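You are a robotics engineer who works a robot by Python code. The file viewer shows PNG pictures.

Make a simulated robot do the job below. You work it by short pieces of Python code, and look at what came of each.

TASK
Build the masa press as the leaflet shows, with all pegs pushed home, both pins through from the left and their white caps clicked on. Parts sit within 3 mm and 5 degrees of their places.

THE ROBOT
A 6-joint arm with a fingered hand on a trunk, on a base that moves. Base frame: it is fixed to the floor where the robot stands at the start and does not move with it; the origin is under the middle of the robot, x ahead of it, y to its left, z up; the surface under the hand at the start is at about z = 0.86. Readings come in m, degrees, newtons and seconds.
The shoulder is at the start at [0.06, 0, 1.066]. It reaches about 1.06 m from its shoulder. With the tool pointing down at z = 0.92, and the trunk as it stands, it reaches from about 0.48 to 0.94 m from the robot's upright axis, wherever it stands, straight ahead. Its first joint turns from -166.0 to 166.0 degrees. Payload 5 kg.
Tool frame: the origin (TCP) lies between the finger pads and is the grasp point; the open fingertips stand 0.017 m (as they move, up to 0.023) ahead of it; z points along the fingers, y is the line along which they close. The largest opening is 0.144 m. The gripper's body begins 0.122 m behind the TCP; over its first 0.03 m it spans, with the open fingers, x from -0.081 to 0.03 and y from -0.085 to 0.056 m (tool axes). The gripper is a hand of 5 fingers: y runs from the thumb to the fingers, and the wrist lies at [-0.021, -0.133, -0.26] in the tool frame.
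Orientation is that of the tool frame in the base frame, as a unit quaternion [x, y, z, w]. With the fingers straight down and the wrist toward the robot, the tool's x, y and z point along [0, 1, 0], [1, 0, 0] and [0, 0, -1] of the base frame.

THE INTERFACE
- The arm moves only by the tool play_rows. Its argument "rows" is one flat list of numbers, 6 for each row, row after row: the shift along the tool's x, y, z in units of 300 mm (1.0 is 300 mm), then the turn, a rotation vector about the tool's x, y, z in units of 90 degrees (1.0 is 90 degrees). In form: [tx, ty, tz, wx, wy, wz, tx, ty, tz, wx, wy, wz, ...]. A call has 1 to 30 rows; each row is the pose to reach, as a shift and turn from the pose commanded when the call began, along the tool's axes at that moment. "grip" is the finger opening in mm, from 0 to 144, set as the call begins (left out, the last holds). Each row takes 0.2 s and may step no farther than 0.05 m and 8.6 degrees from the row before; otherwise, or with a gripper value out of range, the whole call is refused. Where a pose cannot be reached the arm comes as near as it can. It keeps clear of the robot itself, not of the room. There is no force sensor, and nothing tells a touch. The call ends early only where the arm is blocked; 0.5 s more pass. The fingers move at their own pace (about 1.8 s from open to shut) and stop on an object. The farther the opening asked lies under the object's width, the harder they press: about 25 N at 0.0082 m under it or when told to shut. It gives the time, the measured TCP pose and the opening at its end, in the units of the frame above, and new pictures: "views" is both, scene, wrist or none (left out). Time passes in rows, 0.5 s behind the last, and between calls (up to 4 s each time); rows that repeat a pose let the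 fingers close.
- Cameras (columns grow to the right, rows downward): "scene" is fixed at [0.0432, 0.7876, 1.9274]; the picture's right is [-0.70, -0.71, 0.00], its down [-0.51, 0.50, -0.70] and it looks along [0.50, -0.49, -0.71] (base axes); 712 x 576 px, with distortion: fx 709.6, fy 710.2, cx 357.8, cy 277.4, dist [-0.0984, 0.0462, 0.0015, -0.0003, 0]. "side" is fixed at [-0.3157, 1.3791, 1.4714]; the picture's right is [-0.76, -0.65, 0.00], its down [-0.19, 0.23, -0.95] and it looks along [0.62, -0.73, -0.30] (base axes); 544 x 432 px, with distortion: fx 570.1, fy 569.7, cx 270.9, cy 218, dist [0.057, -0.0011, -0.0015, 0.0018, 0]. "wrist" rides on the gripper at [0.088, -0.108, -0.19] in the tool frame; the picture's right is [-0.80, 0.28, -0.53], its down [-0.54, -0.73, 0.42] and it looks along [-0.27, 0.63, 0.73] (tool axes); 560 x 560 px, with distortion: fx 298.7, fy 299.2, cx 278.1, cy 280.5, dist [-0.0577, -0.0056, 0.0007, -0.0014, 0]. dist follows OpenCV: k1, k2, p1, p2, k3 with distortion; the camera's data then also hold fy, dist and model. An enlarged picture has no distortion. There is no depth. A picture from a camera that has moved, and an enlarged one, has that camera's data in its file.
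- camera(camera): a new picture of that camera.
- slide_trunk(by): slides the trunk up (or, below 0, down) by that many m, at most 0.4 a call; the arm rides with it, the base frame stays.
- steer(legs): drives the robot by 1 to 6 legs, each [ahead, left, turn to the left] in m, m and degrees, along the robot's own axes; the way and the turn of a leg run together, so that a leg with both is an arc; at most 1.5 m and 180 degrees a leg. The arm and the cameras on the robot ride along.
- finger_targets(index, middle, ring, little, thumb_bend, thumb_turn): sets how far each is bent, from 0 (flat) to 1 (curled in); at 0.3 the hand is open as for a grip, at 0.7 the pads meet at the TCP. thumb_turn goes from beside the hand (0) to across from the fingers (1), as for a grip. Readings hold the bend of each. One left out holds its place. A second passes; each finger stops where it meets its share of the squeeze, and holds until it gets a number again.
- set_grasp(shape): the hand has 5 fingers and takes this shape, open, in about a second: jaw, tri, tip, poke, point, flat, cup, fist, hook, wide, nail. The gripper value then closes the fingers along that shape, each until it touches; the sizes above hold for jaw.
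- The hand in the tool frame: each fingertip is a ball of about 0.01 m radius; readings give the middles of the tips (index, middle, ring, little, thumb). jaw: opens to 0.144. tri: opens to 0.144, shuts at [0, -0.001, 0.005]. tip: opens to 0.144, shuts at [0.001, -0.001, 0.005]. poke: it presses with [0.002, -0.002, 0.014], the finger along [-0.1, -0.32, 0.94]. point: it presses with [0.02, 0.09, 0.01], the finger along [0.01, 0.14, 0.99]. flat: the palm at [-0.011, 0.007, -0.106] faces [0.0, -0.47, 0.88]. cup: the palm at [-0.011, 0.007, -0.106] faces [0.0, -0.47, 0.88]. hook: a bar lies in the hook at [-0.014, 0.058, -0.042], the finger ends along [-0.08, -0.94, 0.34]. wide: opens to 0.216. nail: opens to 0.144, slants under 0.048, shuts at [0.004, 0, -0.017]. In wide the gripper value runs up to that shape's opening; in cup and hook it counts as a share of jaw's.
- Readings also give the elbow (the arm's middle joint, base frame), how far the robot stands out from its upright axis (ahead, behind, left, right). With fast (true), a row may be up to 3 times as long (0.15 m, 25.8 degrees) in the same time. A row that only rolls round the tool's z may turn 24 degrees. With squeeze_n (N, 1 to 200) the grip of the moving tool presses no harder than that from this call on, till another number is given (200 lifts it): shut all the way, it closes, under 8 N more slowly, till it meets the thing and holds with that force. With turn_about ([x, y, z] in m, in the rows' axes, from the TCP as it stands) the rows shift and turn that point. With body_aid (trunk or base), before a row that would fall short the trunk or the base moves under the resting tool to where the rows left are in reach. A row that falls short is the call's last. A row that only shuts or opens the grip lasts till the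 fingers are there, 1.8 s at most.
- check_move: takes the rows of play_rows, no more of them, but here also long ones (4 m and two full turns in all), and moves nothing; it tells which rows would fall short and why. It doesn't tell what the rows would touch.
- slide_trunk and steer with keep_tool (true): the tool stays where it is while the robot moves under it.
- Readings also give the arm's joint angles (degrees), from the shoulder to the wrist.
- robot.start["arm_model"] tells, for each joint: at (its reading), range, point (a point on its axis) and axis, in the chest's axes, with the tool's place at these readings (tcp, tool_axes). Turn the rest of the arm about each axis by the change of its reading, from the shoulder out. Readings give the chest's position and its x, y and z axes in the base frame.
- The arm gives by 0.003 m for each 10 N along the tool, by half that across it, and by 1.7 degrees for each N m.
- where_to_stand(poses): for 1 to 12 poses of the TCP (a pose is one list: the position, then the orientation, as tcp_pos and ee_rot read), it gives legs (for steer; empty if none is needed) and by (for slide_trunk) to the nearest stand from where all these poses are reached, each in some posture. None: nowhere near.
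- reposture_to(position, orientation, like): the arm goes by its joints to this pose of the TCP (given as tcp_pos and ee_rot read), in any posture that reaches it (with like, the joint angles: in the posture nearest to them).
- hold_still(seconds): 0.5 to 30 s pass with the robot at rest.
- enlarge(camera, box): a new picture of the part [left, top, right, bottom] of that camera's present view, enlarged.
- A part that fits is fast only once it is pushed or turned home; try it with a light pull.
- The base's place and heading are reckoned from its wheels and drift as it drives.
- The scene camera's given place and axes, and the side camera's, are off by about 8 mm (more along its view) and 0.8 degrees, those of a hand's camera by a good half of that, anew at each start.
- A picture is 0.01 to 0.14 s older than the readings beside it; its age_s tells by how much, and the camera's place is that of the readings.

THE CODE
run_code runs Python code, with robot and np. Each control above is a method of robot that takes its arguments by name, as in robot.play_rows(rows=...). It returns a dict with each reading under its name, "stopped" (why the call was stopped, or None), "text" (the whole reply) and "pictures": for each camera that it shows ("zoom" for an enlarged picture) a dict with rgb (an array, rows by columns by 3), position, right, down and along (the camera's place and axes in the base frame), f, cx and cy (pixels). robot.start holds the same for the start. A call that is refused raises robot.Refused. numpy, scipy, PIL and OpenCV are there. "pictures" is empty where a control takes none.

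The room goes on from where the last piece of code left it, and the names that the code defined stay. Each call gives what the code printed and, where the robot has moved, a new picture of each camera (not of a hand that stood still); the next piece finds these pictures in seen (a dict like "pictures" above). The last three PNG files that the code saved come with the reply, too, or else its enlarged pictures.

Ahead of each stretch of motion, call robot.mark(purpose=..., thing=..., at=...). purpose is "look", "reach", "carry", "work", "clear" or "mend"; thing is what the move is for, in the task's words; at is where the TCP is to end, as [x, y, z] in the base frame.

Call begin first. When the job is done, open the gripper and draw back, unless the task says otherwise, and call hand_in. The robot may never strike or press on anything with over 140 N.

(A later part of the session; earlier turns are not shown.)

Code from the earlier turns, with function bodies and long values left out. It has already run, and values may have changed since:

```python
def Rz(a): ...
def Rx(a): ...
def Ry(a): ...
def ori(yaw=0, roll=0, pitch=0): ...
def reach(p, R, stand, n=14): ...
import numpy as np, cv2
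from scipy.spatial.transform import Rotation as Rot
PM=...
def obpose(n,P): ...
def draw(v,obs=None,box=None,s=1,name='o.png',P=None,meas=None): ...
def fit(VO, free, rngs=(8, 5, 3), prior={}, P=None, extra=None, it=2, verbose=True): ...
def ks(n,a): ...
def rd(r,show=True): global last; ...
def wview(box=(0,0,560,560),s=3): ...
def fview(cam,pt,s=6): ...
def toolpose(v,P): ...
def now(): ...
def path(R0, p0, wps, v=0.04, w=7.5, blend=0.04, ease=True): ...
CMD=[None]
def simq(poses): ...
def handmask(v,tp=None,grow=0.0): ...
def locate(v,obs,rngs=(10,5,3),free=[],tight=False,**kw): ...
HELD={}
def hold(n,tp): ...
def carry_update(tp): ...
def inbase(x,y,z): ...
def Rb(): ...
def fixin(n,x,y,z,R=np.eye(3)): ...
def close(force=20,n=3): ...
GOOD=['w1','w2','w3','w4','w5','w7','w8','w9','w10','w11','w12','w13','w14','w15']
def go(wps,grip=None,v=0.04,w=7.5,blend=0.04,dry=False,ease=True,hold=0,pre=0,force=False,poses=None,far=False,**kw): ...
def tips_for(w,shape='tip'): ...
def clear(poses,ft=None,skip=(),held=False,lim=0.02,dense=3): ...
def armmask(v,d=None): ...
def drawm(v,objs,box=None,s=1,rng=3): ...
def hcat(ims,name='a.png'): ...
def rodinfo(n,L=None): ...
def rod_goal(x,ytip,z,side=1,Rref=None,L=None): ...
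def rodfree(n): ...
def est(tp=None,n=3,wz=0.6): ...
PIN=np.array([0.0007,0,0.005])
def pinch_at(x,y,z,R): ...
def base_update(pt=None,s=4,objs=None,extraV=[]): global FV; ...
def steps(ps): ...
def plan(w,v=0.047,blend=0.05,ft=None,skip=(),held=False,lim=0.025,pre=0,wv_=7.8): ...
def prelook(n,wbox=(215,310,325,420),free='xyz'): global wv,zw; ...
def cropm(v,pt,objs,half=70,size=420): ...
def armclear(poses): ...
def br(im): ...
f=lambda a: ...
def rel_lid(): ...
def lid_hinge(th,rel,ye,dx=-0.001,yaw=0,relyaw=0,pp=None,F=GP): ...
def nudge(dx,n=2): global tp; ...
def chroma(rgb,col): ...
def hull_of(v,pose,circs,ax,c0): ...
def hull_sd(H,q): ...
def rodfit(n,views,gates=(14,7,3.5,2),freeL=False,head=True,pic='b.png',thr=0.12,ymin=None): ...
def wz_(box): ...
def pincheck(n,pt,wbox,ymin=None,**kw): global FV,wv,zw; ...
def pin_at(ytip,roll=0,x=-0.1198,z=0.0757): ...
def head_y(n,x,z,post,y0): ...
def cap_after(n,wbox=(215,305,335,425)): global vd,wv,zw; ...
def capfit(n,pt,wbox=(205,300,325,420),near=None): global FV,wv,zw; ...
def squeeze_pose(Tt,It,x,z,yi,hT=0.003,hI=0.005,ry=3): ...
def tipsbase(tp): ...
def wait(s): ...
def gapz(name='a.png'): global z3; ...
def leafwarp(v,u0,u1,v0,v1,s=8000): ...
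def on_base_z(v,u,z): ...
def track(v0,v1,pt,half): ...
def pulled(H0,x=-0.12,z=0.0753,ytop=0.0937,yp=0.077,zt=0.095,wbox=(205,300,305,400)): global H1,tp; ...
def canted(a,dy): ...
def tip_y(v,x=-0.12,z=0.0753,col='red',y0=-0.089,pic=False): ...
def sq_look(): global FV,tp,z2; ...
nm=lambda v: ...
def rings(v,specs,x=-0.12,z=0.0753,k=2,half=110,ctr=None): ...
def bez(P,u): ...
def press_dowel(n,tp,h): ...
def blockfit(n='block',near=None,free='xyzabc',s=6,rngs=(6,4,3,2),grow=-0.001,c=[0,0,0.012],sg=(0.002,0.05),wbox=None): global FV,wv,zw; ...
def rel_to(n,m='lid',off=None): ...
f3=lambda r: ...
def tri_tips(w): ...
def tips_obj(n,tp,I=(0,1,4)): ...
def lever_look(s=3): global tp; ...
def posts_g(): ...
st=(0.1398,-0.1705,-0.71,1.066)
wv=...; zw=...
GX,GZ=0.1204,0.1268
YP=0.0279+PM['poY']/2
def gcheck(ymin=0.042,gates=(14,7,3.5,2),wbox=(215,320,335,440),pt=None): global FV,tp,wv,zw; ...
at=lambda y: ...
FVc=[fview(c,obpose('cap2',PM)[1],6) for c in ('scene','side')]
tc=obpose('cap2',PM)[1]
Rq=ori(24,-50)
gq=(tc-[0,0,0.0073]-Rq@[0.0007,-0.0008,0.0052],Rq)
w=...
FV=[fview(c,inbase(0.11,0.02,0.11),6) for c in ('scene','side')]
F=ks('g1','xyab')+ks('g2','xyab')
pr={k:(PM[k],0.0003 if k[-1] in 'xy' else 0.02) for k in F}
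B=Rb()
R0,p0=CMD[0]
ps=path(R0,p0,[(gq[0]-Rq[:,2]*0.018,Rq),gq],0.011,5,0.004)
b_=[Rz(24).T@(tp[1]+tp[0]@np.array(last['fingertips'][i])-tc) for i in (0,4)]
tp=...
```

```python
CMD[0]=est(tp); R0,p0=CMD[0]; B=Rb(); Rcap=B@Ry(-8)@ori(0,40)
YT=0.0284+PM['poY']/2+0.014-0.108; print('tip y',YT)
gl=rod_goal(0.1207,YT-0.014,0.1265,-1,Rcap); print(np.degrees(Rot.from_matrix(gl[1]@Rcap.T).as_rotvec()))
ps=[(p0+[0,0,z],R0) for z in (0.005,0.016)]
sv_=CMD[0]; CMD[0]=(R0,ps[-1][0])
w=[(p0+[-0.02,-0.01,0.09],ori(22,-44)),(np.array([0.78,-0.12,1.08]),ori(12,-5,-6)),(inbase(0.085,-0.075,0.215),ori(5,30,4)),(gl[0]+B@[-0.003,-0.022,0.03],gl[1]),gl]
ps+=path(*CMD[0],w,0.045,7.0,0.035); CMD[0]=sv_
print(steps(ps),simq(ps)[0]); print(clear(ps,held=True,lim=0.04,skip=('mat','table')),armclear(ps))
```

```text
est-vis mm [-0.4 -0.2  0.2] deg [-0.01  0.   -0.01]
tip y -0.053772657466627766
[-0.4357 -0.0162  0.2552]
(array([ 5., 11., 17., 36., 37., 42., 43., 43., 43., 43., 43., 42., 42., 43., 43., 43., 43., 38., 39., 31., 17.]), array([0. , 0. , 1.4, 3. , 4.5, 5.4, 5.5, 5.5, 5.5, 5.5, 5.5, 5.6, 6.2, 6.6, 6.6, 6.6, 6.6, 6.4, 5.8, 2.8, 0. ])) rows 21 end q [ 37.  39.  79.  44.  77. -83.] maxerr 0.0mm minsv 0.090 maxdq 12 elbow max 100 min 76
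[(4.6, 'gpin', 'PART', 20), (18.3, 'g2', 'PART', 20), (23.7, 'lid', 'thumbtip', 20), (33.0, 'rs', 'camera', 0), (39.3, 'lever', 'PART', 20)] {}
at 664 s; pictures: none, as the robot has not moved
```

```python
robot.mark(purpose='carry',thing='white cap for the green pin',at=[float(x) for x in rod_goal(0.1207,YT+0.009,0.1265,-1,Rcap)[0]])
r=go(None,poses=ps); print(r['fingertips'][0],r['fingertips'][4])
base_update(objs=['base','plate','lid','r1','r2','block']); B=Rb()
FV=[fview(c,inbase(-0.02,0,0.11),3.2) for c in ('scene','side')]+[fview(c,inbase(0.11,0.0,0.11),6) for c in ('scene','side')]
for v in FV: v.update(rd=last); handmask(v,now(),grow=0.002); armmask(v)
F=ks('g1','xyab')+ks('g2','xyab'); pr={k:(PM[k],0.0003 if k[-1] in 'xy' else 0.02) for k in F}
fit([(v,['g1','g2','lever']) for v in FV],F+ks('lever','xyzbc'),rngs=(7,4,3,2),prior=pr); posts_g()
hcat([br(drawm(v,['g1','g2','lever'])) for v in FV[:2]],'b.png')
fixin('gpin',0.1205,0.0537,0.1265,Rx(-90))
tp=capfit('cap2',inbase(0.12,-0.07,0.127),wbox=(190,300,320,430))
```

```text
rows 21 end q [ 37.  39.  79.  44.  77. -83.] maxerr 0.0mm minsv 0.090 maxdq 12 elbow max 100 min 76
t 668.9 tcp [0.8064, -0.4048, 0.9877] [0.65, 0.677, 0.288, -0.192] w 0.0157 q [36.8, 39.1, 0.0, 79.3, 44.5, 76.9, -83.0] chest [0.1056, -0.1711, 1.0656]  
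 meas-aim mm [-0.3 -2.2 -0. ] deg [ 0.26 -0.04  0.02] | meas-chain [-0.6 -0.8 -0.3] [0.13 0.   0.12]
[0.0015, 0.0165, 0.0056] [0.001, -0.02, 0.0044]
 view scene314 n 268 med|r| 0.57 out% 4
 view side314 n 273 med|r| 0.36 out% 3
 base moved mm [0. 0.] deg -0.06 now [ 0.7279 -0.2902  0.8547] 2.07
 view scene314 n 87 med|r| 0.49 out% 1
 view side314 n 75 med|r| 0.37 out% 1
  g1 hole [120.6  28.4 126.7]
  g2 hole [120.6 -26.8 126.7]
  lever hole [120.8  -2.5 126.5] [ 0.16  0.1  -0.94]
w264 he_t [ 0.0857 -0.1083 -0.189 ] he_R diff [0.0317 0.1507 0.008 ]
 view w264 n 242 med|r| 0.48 out% 4
 vis-read mm [-1.8 -0.1 -0.3] deg [-0.    0.16 -0.06] sd [np.float64(0.08), np.float64(0.05), np.float64(0.07)]
 view w264 n 144 med|r| 0.33 out% 5
  cap2 top mm [118.7 -89.5 126.1] tip [118.7 -69.9 126.2] axis [ 0.0004 -1.     -0.0046]
 view w264 n 25 med|r| 0.77 out% 12
 view scene314 n 19 med|r| 0.39 out% 0
 view side314 n 10 med|r| 0.68 out% 30
  cap2 top mm [120.5 -88.7 125.5] tip [120.  -69.  125.3] axis [ 0.0227 -0.9996  0.0149]
held cap2 t [-0.005  -0.0008 -0.0004] axes [[-0.251, 0.913, 0.321], [0.599, 0.408, -0.689], [-0.76, 0.019, -0.65]]
at 669 s; pictures: scene, wrist, side, b.png, a.png
```

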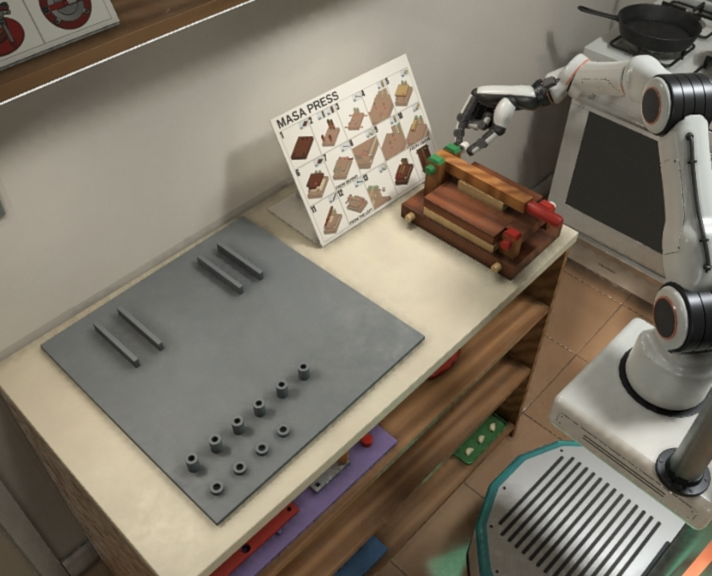

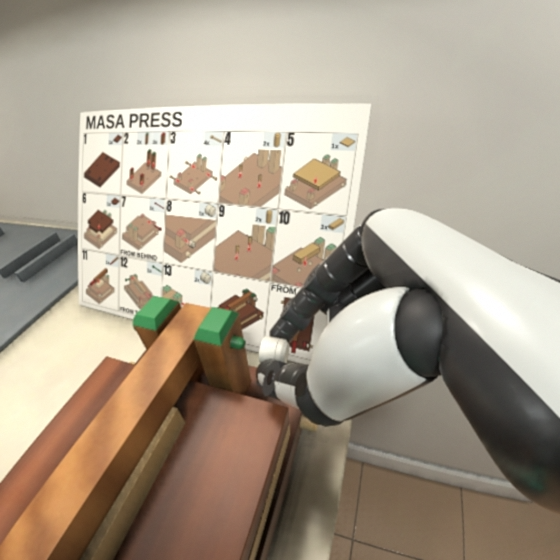

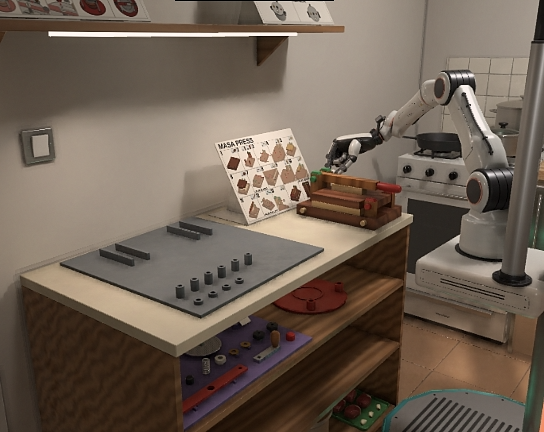

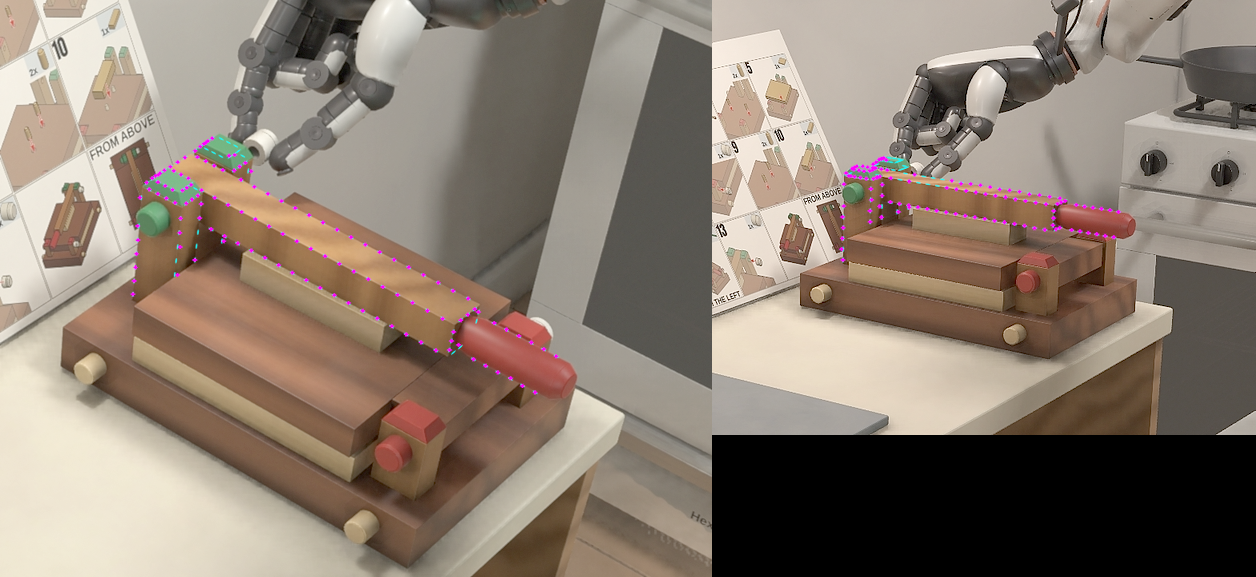

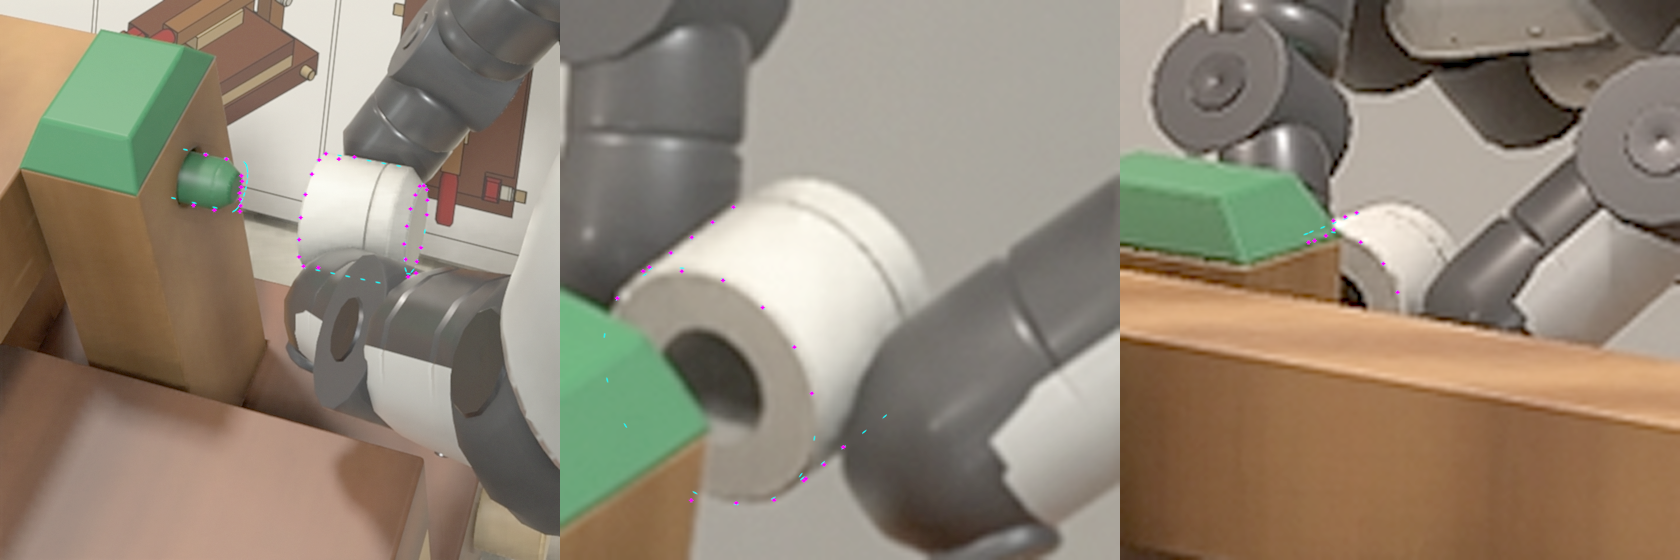

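```python
zg=wz_((120,280,260,420)); zg.update(col=False); zt=wz_((205,310,295,400))
obs=['base','plate','lid','block','leaf','mat']
fit([(wv,obs),(zg,obs),(zw,obs)],ks(wv['id'],'xyzabc'),rngs=(4,3,2)); tp=toolpose(wv,PM)
FVs=[fview(c,inbase(-0.02,0,0.11),3.2) for c in ('scene','side')]+[fview(c,inbase(0.11,0.0,0.11),6) for c in ('scene','side')]
for v in FVs: v.update(rd=last); handmask(v,tp,grow=-0.002)
F=ks('g1','xyab')+ks('g2','xyab'); pr={k:(0.1202 if k[-1]=='x' else (0.028 if k[1]=='1' else -0.028) if k[-1]=='y' else 0,0.0004 if k[-1] in 'xy' else 0.02) for k in F}
fit([(v,['g1','g2','lever']) for v in FVs+[wv,zg]],F+ks('lever','xyzbc'),rngs=(9,6,4,3,2),prior=pr); pg=posts_g()
im=tip_y(zt,x=pg['g2'][0],z=0.1262,col='green',y0=-0.053)
hcat([br(drawm(zg,['g1','g2','lever'])),br(drawm(FVs[2],['g1','g2','lever'])),im],'a.png')
```

```text
view w264 n 80 med|r| 0.2 out% 1
 view scene314 n 97 med|r| 0.58 out% 1
 view side314 n 83 med|r| 0.47 out% 0
 view w264 n 91 med|r| 0.51 out% 7
  g1 hole [120.5  28.5 126.8]
  g2 hole [120.5 -30.1 126.7]
  lever hole [120.9  -2.5 126.5] [ 0.16  0.03 -0.86]
w264 tip y -49.5 dz -0.3 0.112
at 669 s; pictures: a.png
```

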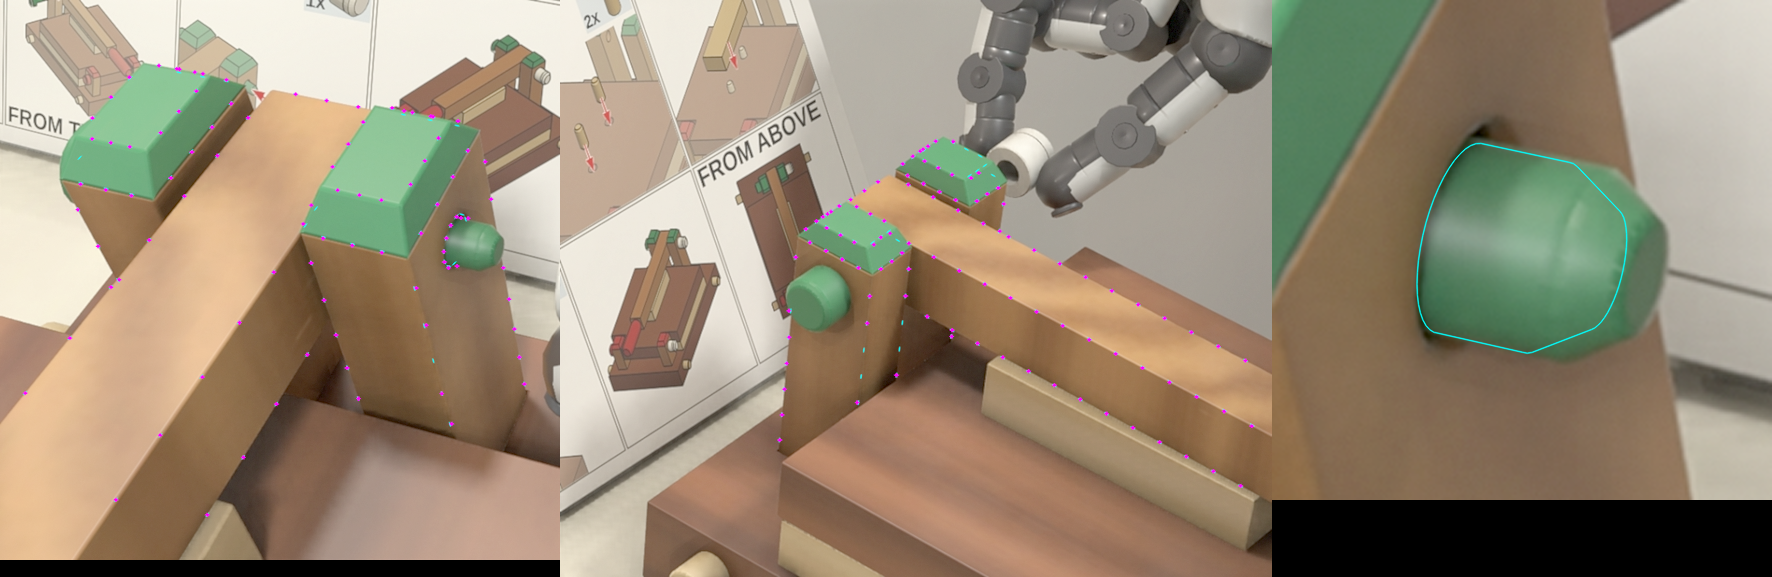

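```python
carry_update(tp)
F=rodfree('cap2'); zw.update(col=False); FV=[fview(c,inbase(0.12,-0.07,0.127)) for c in ('scene','side')]
for v in FV: v.update(rd=last,col=False); v['mask']=np.zeros(v['rgb'].shape[:2],np.uint8)
fit([(zw,['cap2']),(FV[0],['cap2'])],F,rngs=(4,3,2),prior={k:(PM[k],0.001 if k[-1] in 'xyz' else 0.02) for k in F}); top,mo=rodinfo('cap2'); hold('cap2',tp)
hcat([rings(zt,[(-0.0523,0.0031),(-0.0493,0.0049),(-0.042,0.0056)],x=0.1205,z=0.1262,k=3,half=90),rings(zt,[(mo[1],0.0109),(mo[1]-0.012,0.0109)],x=mo[0],z=mo[2],k=2,half=135,ctr=-0.077),rings(FV[0],[(mo[1],0.0109),(mo[1],0.0055)],x=mo[0],z=mo[2],k=6,half=45)],'a.png')
head_y('gpin',0.1205,0.1268,'g1',0.053)
```

```text
view w264 n 24 med|r| 0.64 out% 8
 view scene314 n 19 med|r| 0.37 out% 0
  cap2 top mm [120.7 -88.6 125.4] tip [120.1 -69.  125.1] axis [ 0.0297 -0.9995  0.013 ]
held cap2 t [-0.0051 -0.0007 -0.0004] axes [[-0.246, 0.913, 0.326], [0.6, 0.407, -0.689], [-0.761, 0.026, -0.648]]
 view scene314 n 34 med|r| 0.66 out% 3
 view side314 n 34 med|r| 0.22 out% 0
 post [120.4  27.9  10. ]
   scene head top 55.2 gap 1.6 0.246
   side head top 55.4 gap 1.8 0.242
at 669 s; pictures: a.png, b.png
```

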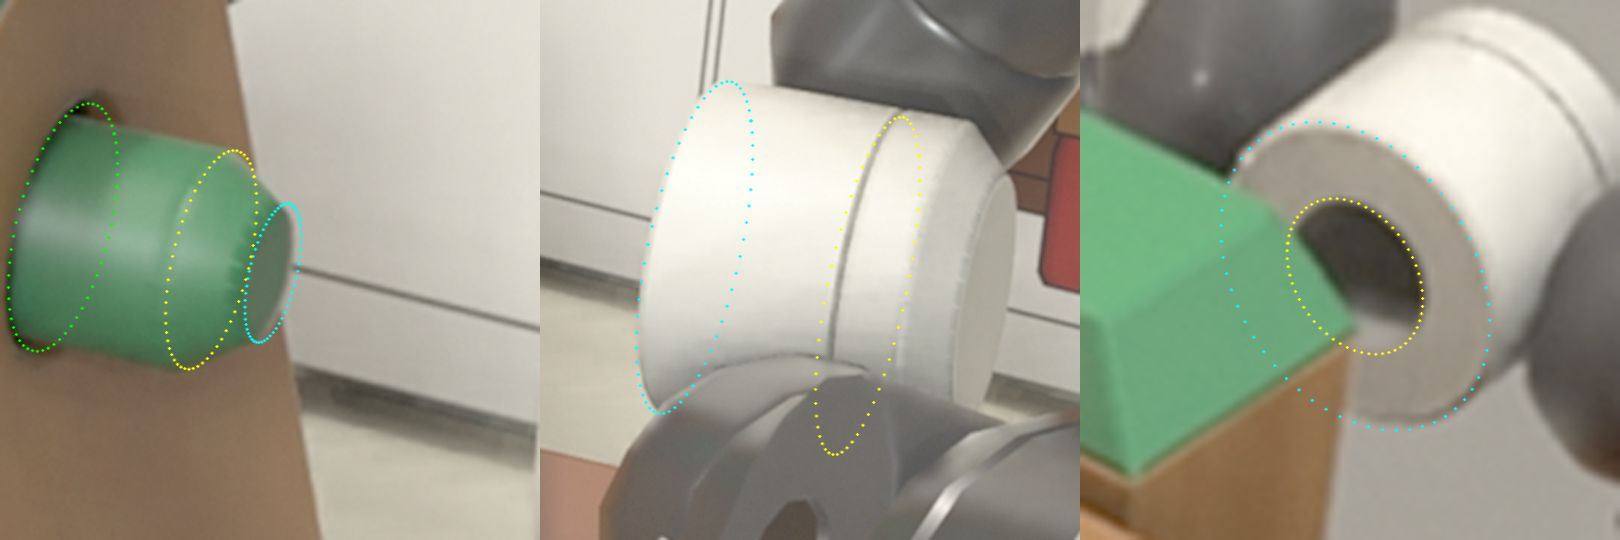

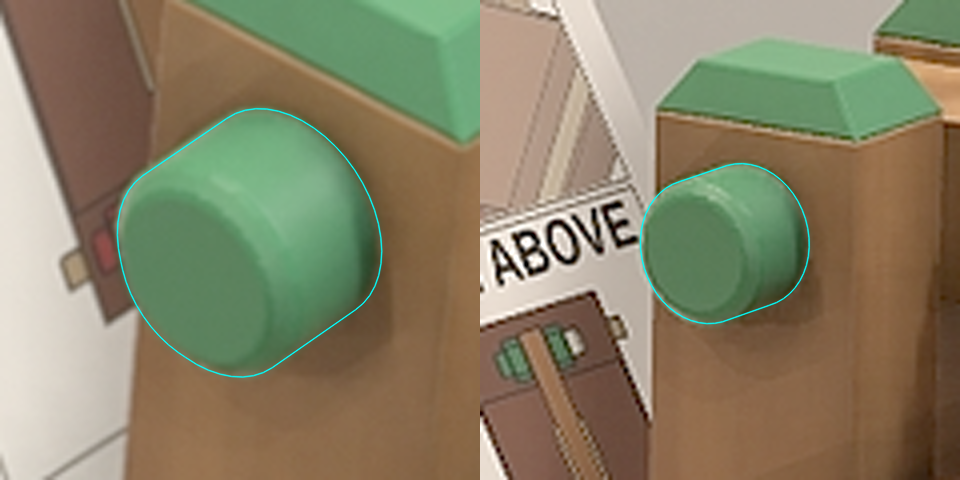

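```python
PM['gpL']=0.1075; fixin('gpin',0.1205,0.0554,0.1262,Rx(-90)); B=Rb()
CMD[0]=est(tp); R0,p0=CMD[0]
gl=rod_goal(0.1205,-0.055,0.1262,-1); gl2=(gl[0],gl[1])
ps=path(R0,p0,[gl],0.005,1.2,0.0,ease=False); r=go(None,poses=ps); print(r['fingertips'][0],r['fingertips'][4])
def cap2check():
    global wv,zw,zt,FV,tp
    wv=wview((0,0,520,560),2.1); obs=['base','plate','lid','block','lever','g1','g2','leaf','mat']; tp=locate(wv,obs); GOOD.append(wv['id'])
    zw=wz_((190,300,320,430)); zw.update(col=False); fit([(wv,obs),(zw,['base','plate','lid','g2'])],ks(wv['id'],'xyzabc'),rngs=(4,3,2)); tp=toolpose(wv,PM); carry_update(tp); top,mo=rodinfo('cap2')
    zt=wz_((225,310,305,390)); FV=[fview('scene',inbase(0.12,-0.06,0.127))]
    hcat([br(zw['rgb']),rings(zt,[(mo[1],0.0109),(mo[1]-0.012,0.0109),(-0.042,0.0056),(-0.049,0.0049)],x=mo[0],z=mo[2],k=1.5,half=185,ctr=-0.06),rings(FV[0],[(mo[1],0.0109),(mo[1]-0.012,0.0109)],x=mo[0],z=mo[2],k=6,half=45)],'a.png'); return top,mo
top,mo=cap2check()
```

```text
est-vis mm [0.5 0.2 0.2] deg [-0.03 -0.03 -0.02]
rows 3 end q [ 36.  37.  84.  47.  74. -83.] maxerr 0.0mm minsv 0.102 maxdq 2 elbow max 84 min 81
t 670.0 tcp [0.8064, -0.3914, 0.9883] [0.659, 0.665, 0.295, -0.189] w 0.0157 q [35.9, 37.0, 0.0, 83.3, 47.6, 73.8, -82.6] chest [0.1057, -0.1711, 1.0655]  
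 meas-aim mm [ 1.4 -0.5  0.2] deg [-0.24 -0.29 -0.11] | meas-chain [-0.3 -1.  -0.4] [-0.12 -0.19 -0.04]
[0.0015, 0.0165, 0.0056] [0.001, -0.02, 0.0044]
w265 he_t [ 0.0853 -0.1072 -0.1889] he_R diff [0.1036 0.165  0.0435]
 view w265 n 255 med|r| 0.39 out% 4
 vis-read mm [-0.6 -0.2 -0.9] deg [-0.01  0.14  0.  ] sd [np.float64(0.07), np.float64(0.05), np.float64(0.07)]
 view w265 n 212 med|r| 0.33 out% 2
  cap2 top mm [121.3 -75.3 125.5] tip [121.4 -55.7 125.4] axis [-0.0018 -1.      0.0045]
at 670 s; pictures: scene, wrist, side, a.png
```

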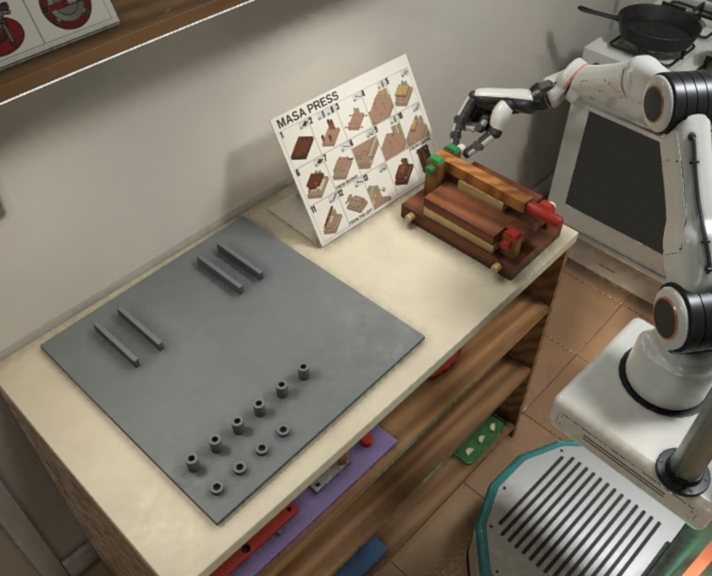

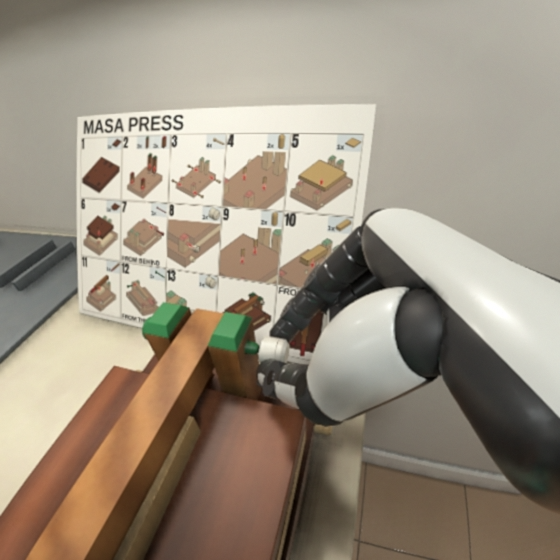

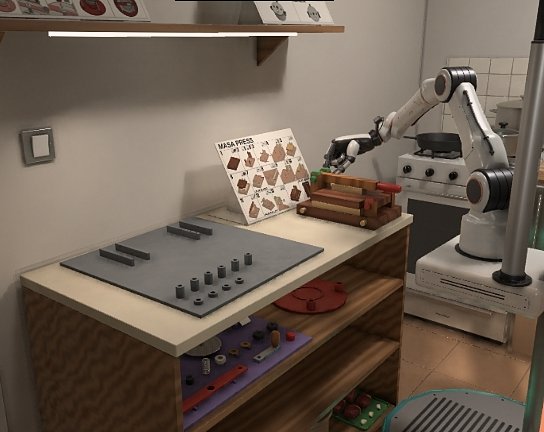

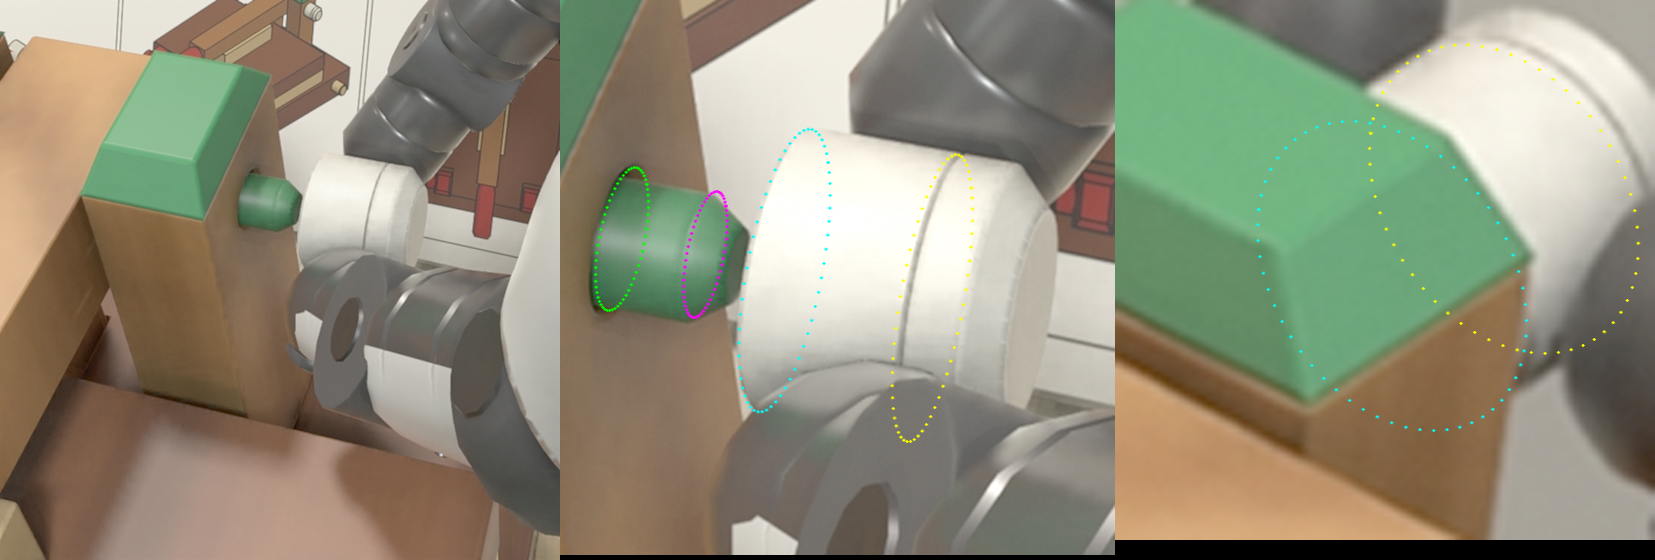

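```python
H0=[fview(c,inbase(0.12,0.046,0.127)) for c in ('scene','side')]
R0,p0=CMD[0]
ps=[(p0+B@[-0.0007,d,0.0006],R0) for d in (0.0015,0.004,0.0065,0.009,0.0115,0.0135)]
robot.mark(purpose='work',thing='white cap: slide it onto the green pin',at=[float(x) for x in ps[-1][0]])
r=go(None,poses=ps); print(r['fingertips'][0],r['fingertips'][4])
top,mo=cap2check()
def gtrack(H0):
    H1=[fview(c,inbase(0.12,0.046,0.127)) for c in ('scene','side')]
    for a,b,h in zip(H0,H1,(20,13)): print('  ',a['cam'],'head dy',track(a,b,inbase(0.1205,0.0553,0.1262),h),'g1 dy',track(a,b,inbase(0.1205,0.030,0.148),h+4),'g2 dy',track(a,b,inbase(0.1205,-0.028,0.150),h))
    return H1
H1=gtrack(H0)
```

```text
rows 6 end q [ 35.  35.  86.  49.  73. -83.] maxerr 0.0mm minsv 0.104 maxdq 1 elbow max 86 min 84
t 671.4 tcp [0.806, -0.3763, 0.988] [0.659, 0.665, 0.295, -0.19] w 0.0158 q [35.0, 35.5, 0.0, 85.7, 48.9, 72.4, -82.9] chest [0.1056, -0.1711, 1.0656]  
 meas-aim mm [ 1.4  1.1 -0.7] deg [-0.16 -0.21 -0.08] | meas-chain [-0.2  0.5 -1.3] [-0.04 -0.1  -0.01]
[0.0009, 0.016, 0.0057] [0.0019, -0.0198, 0.0042]
w266 he_t [ 0.0852 -0.1111 -0.191 ] he_R diff [0.1207 0.1037 0.0067]
 view w266 n 202 med|r| 0.67 out% 13
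 vis-read mm [-1.3 -1.8 -0.4] deg [-0.05  0.15 -0.  ] sd [np.float64(0.1), np.float64(0.09), np.float64(0.11)]
 view w266 n 188 med|r| 0.67 out% 8
  cap2 top mm [119.8 -62.1 125.8] tip [119.8 -42.5 125.8] axis [-0.0013 -1.      0.0034]
   scene head dy (2.2, 0.85) g1 dy (0.0, 1.0) g2 dy (1.71, 0.99)
   side head dy (4.1, 0.96) g1 dy (0.0, 1.0) g2 dy (2.61, 0.84)
at 672 s; pictures: scene, wrist, side, a.png
```

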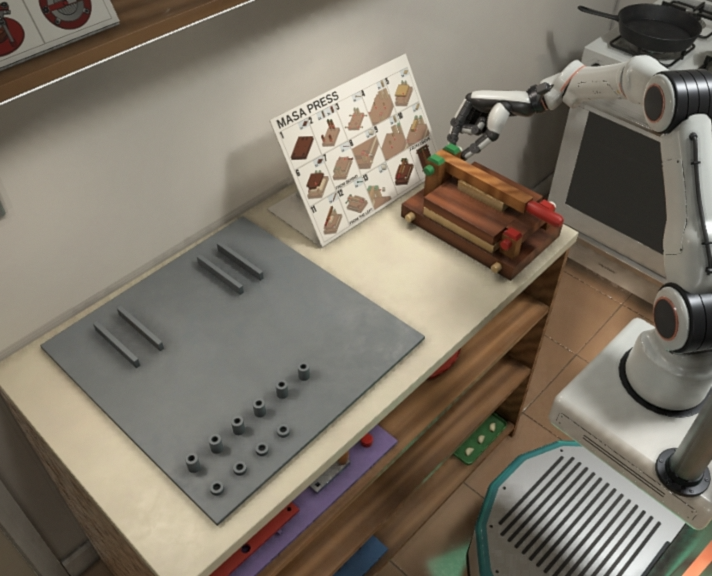

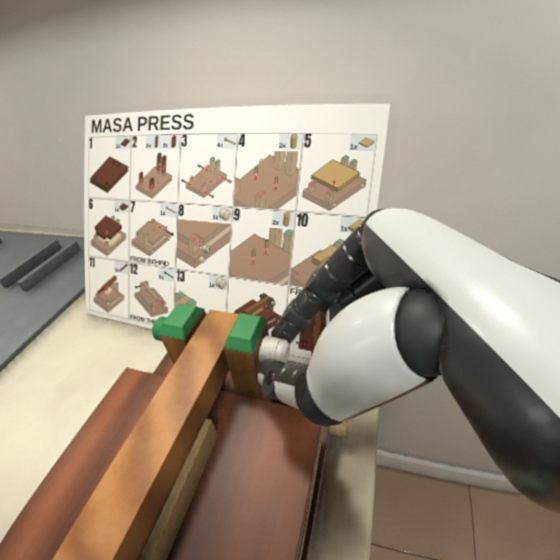

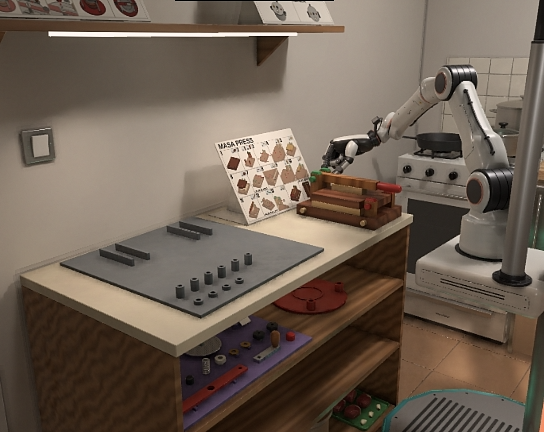

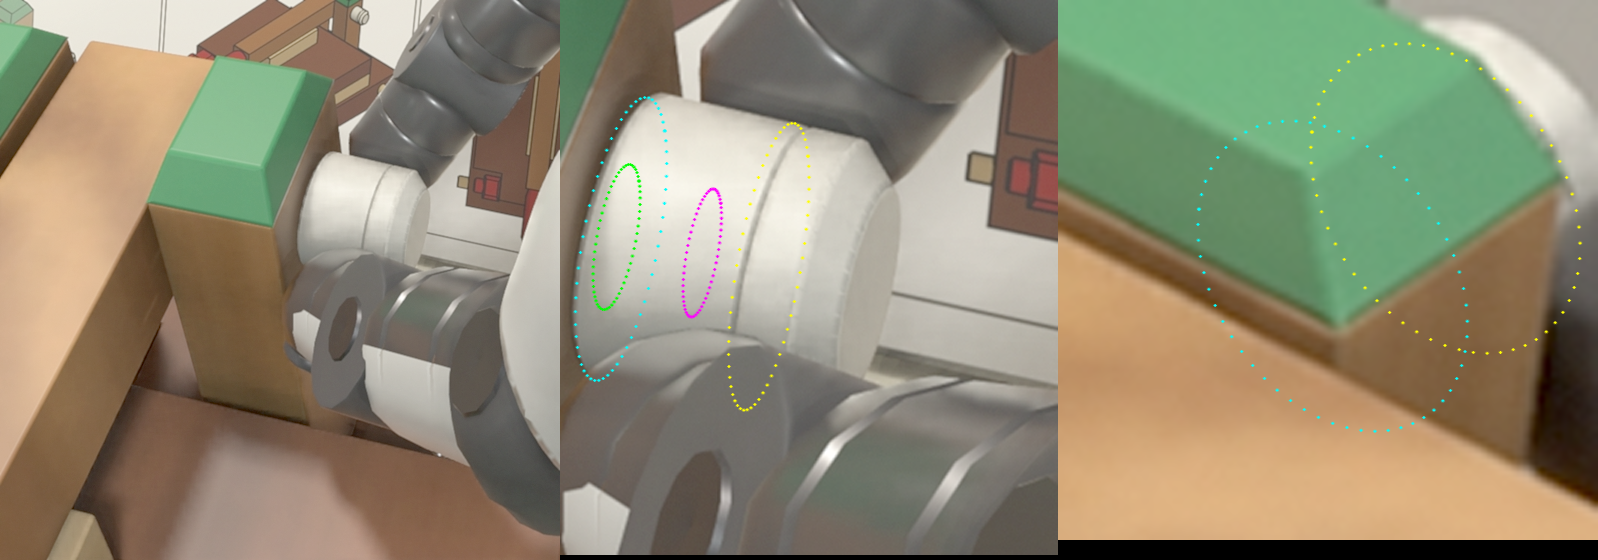

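```python
def gstate():
    global zg,FVs,pg
    zg=wz_((130,280,310,460)); zg.update(col=False); obs=['base','plate','lid','block','leaf','mat']
    fit([(wv,obs),(zg,obs)],ks(wv['id'],'xyzabc'),rngs=(6,4,3,2),verbose=False); tp=toolpose(wv,PM)
    FVs=[fview(c,inbase(-0.02,0,0.11),3.2) for c in ('scene','side')]+[fview(c,inbase(0.11,0.0,0.11),6) for c in ('scene','side')]
    for v in FVs: v.update(rd=last); handmask(v,tp,grow=-0.002)
    F=ks('g1','xyab')+ks('g2','xyab'); pr={k:(0.1202 if k[-1]=='x' else (0.028 if k[1]=='1' else -0.028) if k[-1]=='y' else 0,0.0004 if k[-1] in 'xy' else 0.02) for k in F}
    fit([(v,['g1','g2','lever']) for v in FVs+[wv,zg]],F+ks('lever','xyzbc'),rngs=(9,6,4,3,2),prior=pr); pg=posts_g(); return tp
tp=gstate(); carry_update(tp); top,mo=rodinfo('cap2')
head_y('gpin',0.1205,0.1268,'g1',0.057)
hcat([br(drawm(zg,['g1','g2','lever','cap2'])),rings(zt,[(mo[1],0.0109),(mo[1]-0.012,0.0109)],x=mo[0],z=mo[2],k=1.5,half=185,ctr=-0.05)],'a.png')
```

```text
view scene316 n 88 med|r| 0.56 out% 1
 view side316 n 76 med|r| 0.41 out% 1
 view w266 n 90 med|r| 0.38 out% 7
  g1 hole [120.5  28.6 126.8]
  g2 hole [120.5 -28.7 126.8]
  lever hole [120.8  -1.4 126.6] [ 0.16  0.03 -0.46]
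  cap2 top mm [120.1 -61.2 125.4] tip [120.1 -41.5 125.3] axis [-0.0017 -1.      0.0047]
 view scene316 n 32 med|r| 0.57 out% 0
 view side316 n 34 med|r| 0.22 out% 3
 post [120.3  27.9  10. ]
   scene head top 58.6 gap 4.9 0.209
   side head top 59.2 gap 5.5 0.23
at 672 s; pictures: b.png, a.png
```

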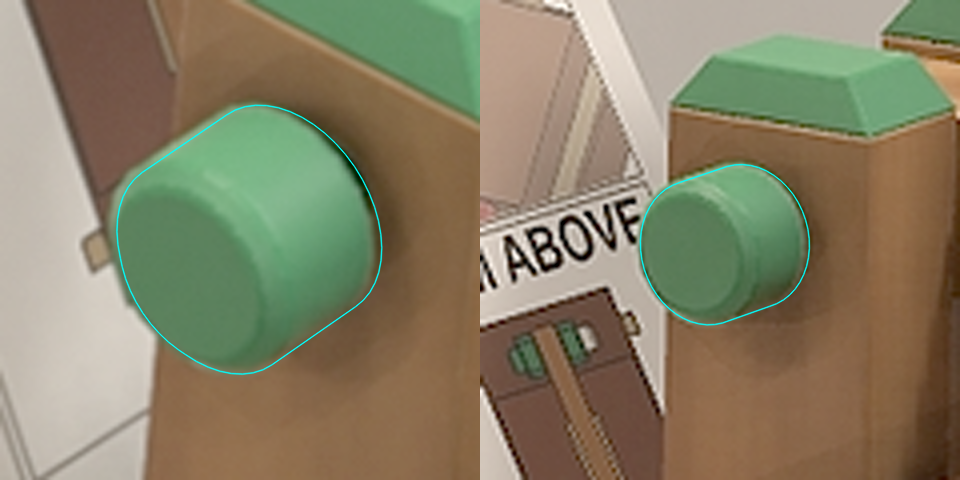

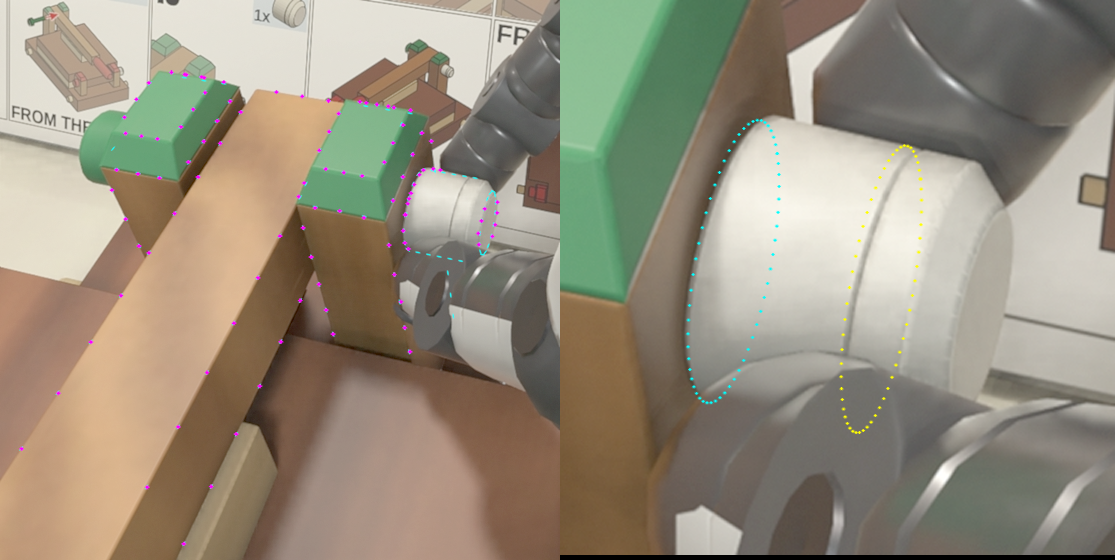

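```python
R0,p0=CMD[0]; H0=H1
ps=[(p0+B@[0.0004,0,0.001],R0),(p0+B@[0.0004,0.001,0.001],R0),(p0+B@[0.0004,0.0021,0.001],R0)]
r=go(None,poses=ps); print(r['fingertips'][0],r['fingertips'][4])
wv=wview((0,0,520,560),2.1); tp=locate(wv,['base','plate','lid','block','leaf','mat']); tp=gstate(); carry_update(tp); top,mo=rodinfo('cap2'); H1=gtrack(H0)
head_y('gpin',0.1205,0.1268,'g1',0.058); zt=wz_((225,310,305,390))
hcat([br(drawm(zg,['g1','g2','lever','cap2'])),rings(zt,[(mo[1],0.0109),(mo[1]-0.012,0.0109)],x=mo[0],z=mo[2],k=1.5,half=185,ctr=-0.05)],'a.png')
```

```text
rows 3 end q [ 35.  35.  86.  49.  72. -82.] maxerr 0.0mm minsv 0.105 maxdq 0 elbow max 86 min 86
t 672.4 tcp [0.806, -0.3756, 0.9901] [0.659, 0.666, 0.294, -0.19] w 0.0158 q [34.8, 35.3, 0.0, 85.8, 48.9, 72.3, -82.6] chest [0.1057, -0.1711, 1.0656]  
 meas-aim mm [ 1.  -0.3  0.4] deg [-0.28 -0.16  0.02] | meas-chain [-0.5 -0.8 -0.1] [-0.15 -0.05  0.09]
[0.0009, 0.016, 0.0057] [0.0019, -0.0198, 0.0042]
w267 he_t [ 0.0858 -0.1081 -0.1882] he_R diff [ 0.0019  0.2396 -0.0149]
 view w267 n 103 med|r| 0.27 out% 2
 vis-read mm [-0.6  0.1 -1.1] deg [-0.   0.  -0.1] sd [np.float64(0.12), np.float64(0.09), np.float64(0.12)]
 view scene317 n 89 med|r| 0.45 out% 0
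 view side317 n 74 med|r| 0.38 out% 0
 view w267 n 90 med|r| 0.42 out% 8
  g1 hole [120.5  28.6 126.8]
  g2 hole [120.5 -27.  126.7]
  lever hole [120.9   0.1 126.6] [0.16 0.03 0.06]
  cap2 top mm [120.6 -59.2 127.1] tip [120.6 -39.6 127. ] axis [-0.0015 -1.      0.0051]
   scene head dy (0.35, 1.0) g1 dy (0.0, 1.0) g2 dy (1.96, 0.93)
   side head dy (0.09, 0.99) g1 dy (0.0, 1.0) g2 dy (3.04, 0.94)
 view scene317 n 32 med|r| 0.5 out% 0
 view side317 n 33 med|r| 0.22 out% 0
 post [120.4  27.9  10. ]
   scene head top 59.0 gap 5.3 0.24
   side head top 59.4 gap 5.7 0.248
at 672 s; pictures: scene, wrist, side, b.png, a.png
```

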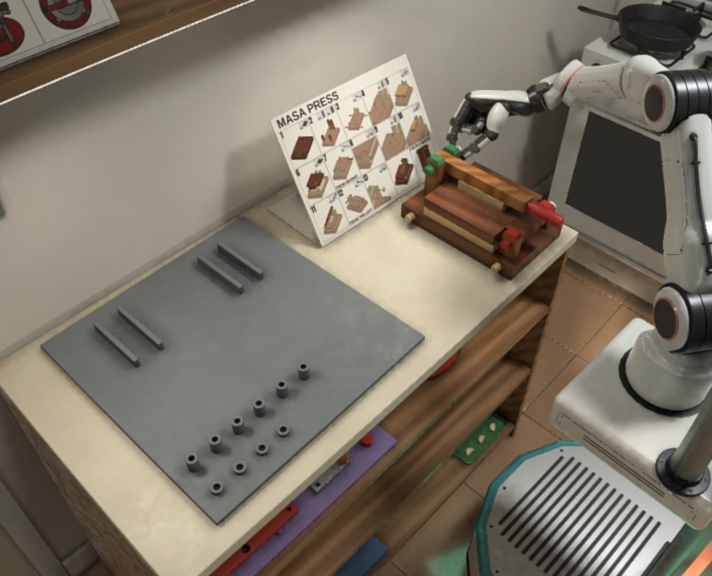

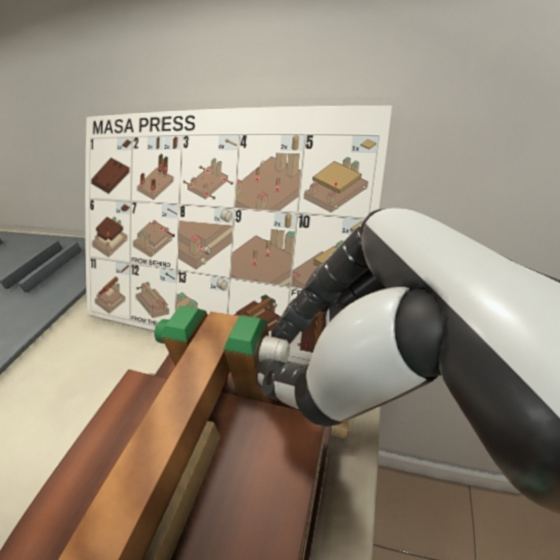

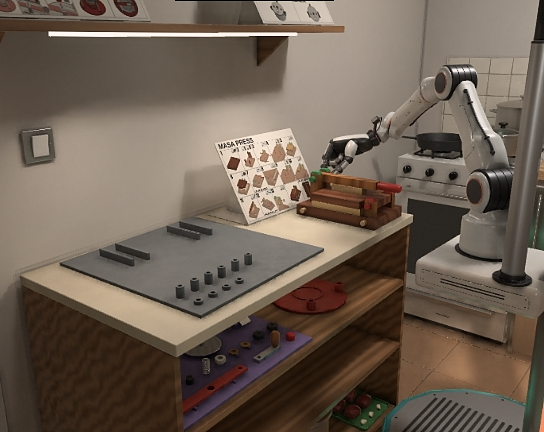

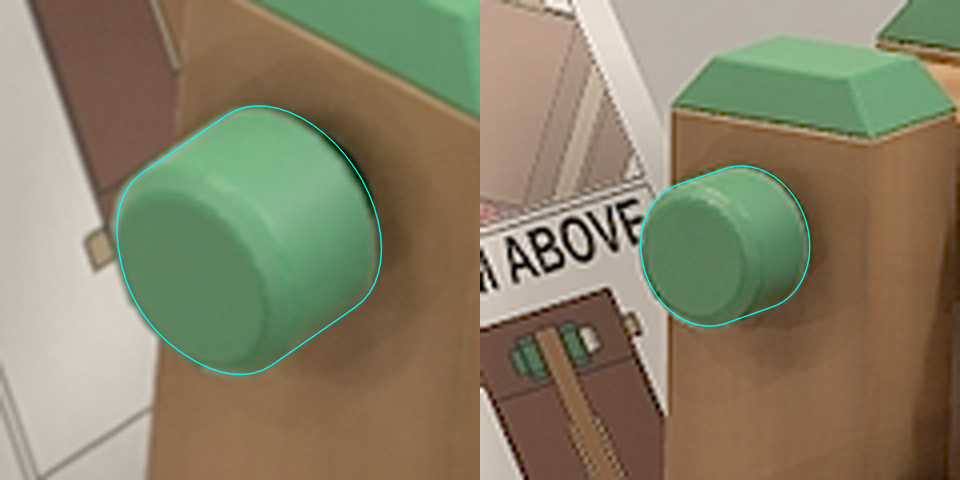

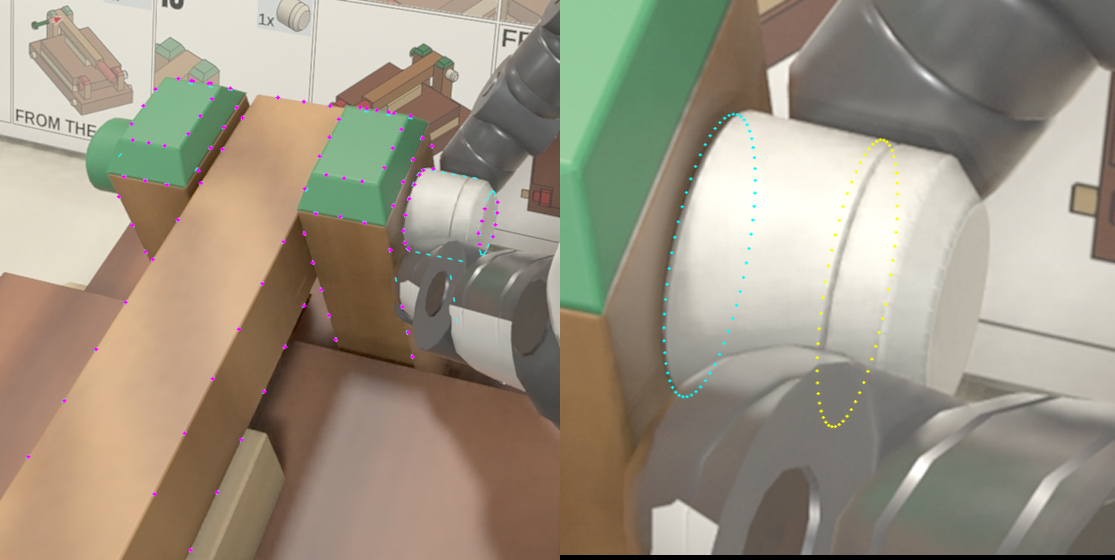

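```python
R0,p0=CMD[0]; H0=H1
robot.mark(purpose='clear',thing='white cap on the green pin: let go',at=[float(x) for x in p0-R0[:,2]*0.04])
r=go(None,poses=[(p0,R0)]*2,grip=27); print(r['fingertips'][0],r['fingertips'][4]); HELD.clear()
wv=wview((0,0,520,560),2.1); tp=locate(wv,['base','plate','lid','block','leaf','mat']); tp=gstate(); H1=gtrack(H0)
zt=wz_((225,310,305,390)); zt.update(col=False); F=rodfree('cap2'); fit([(zt,['cap2'])],[k for k in F if k!='cap2.x'],rngs=(5,3,2),prior={k:(PM[k],0.001 if k[-1] in 'xyz' else 0.05) for k in F}); top,mo=rodinfo('cap2')
hcat([br(drawm(zg,['g1','g2','lever'])),br(drawm(zt,['cap2']))],'a.png')
```

```text
rows 2 end q [ 35.  35.  86.  49.  72. -82.] maxerr 0.0mm minsv 0.105 maxdq 0 elbow max 86 min 86
t 674.1 tcp [0.806, -0.3755, 0.99] [0.659, 0.666, 0.295, -0.19] w 0.0259 q [34.8, 35.3, 0.0, 85.8, 48.9, 72.3, -82.6] chest [0.1056, -0.1711, 1.0656]  
 meas-aim mm [ 1.  -0.2  0.3] deg [-0.2  -0.23 -0.  ] | meas-chain [-0.5 -0.3 -0.2] [-0.07 -0.12  0.06]
[0.0011, 0.0244, 0.0058] [0.0003, -0.0248, 0.0039]
w268 he_t [ 0.086  -0.1078 -0.1883] he_R diff [0.0905 0.1908 0.0005]
 view w268 n 102 med|r| 0.24 out% 1
 vis-read mm [-0.6  0.1 -1.3] deg [-0.05  0.09 -0.06] sd [np.float64(0.12), np.float64(0.09), np.float64(0.12)]
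 view scene318 n 88 med|r| 0.49 out% 0
 view side318 n 71 med|r| 0.38 out% 0
 view w268 n 82 med|r| 0.37 out% 7
  g1 hole [120.5  28.6 126.8]
  g2 hole [120.4 -27.5 126.8]
  lever hole [120.9   0.1 126.6] [0.16 0.03 0.1 ]
   scene head dy (-0.11, 1.0) g1 dy (0.0, 1.0) g2 dy (3.29, 0.66)
   side head dy (-0.08, 1.0) g1 dy (0.0, 1.0) g2 dy (9.11, 0.86)
 view w268 n 6 med|r| 1.15 out% 17
  cap2 top mm [120.6 -58.8 126.3] tip [120.8 -39.1 126.2] axis [-0.0113 -0.9999  0.0061]
at 674 s; pictures: scene, wrist, side, a.png
```

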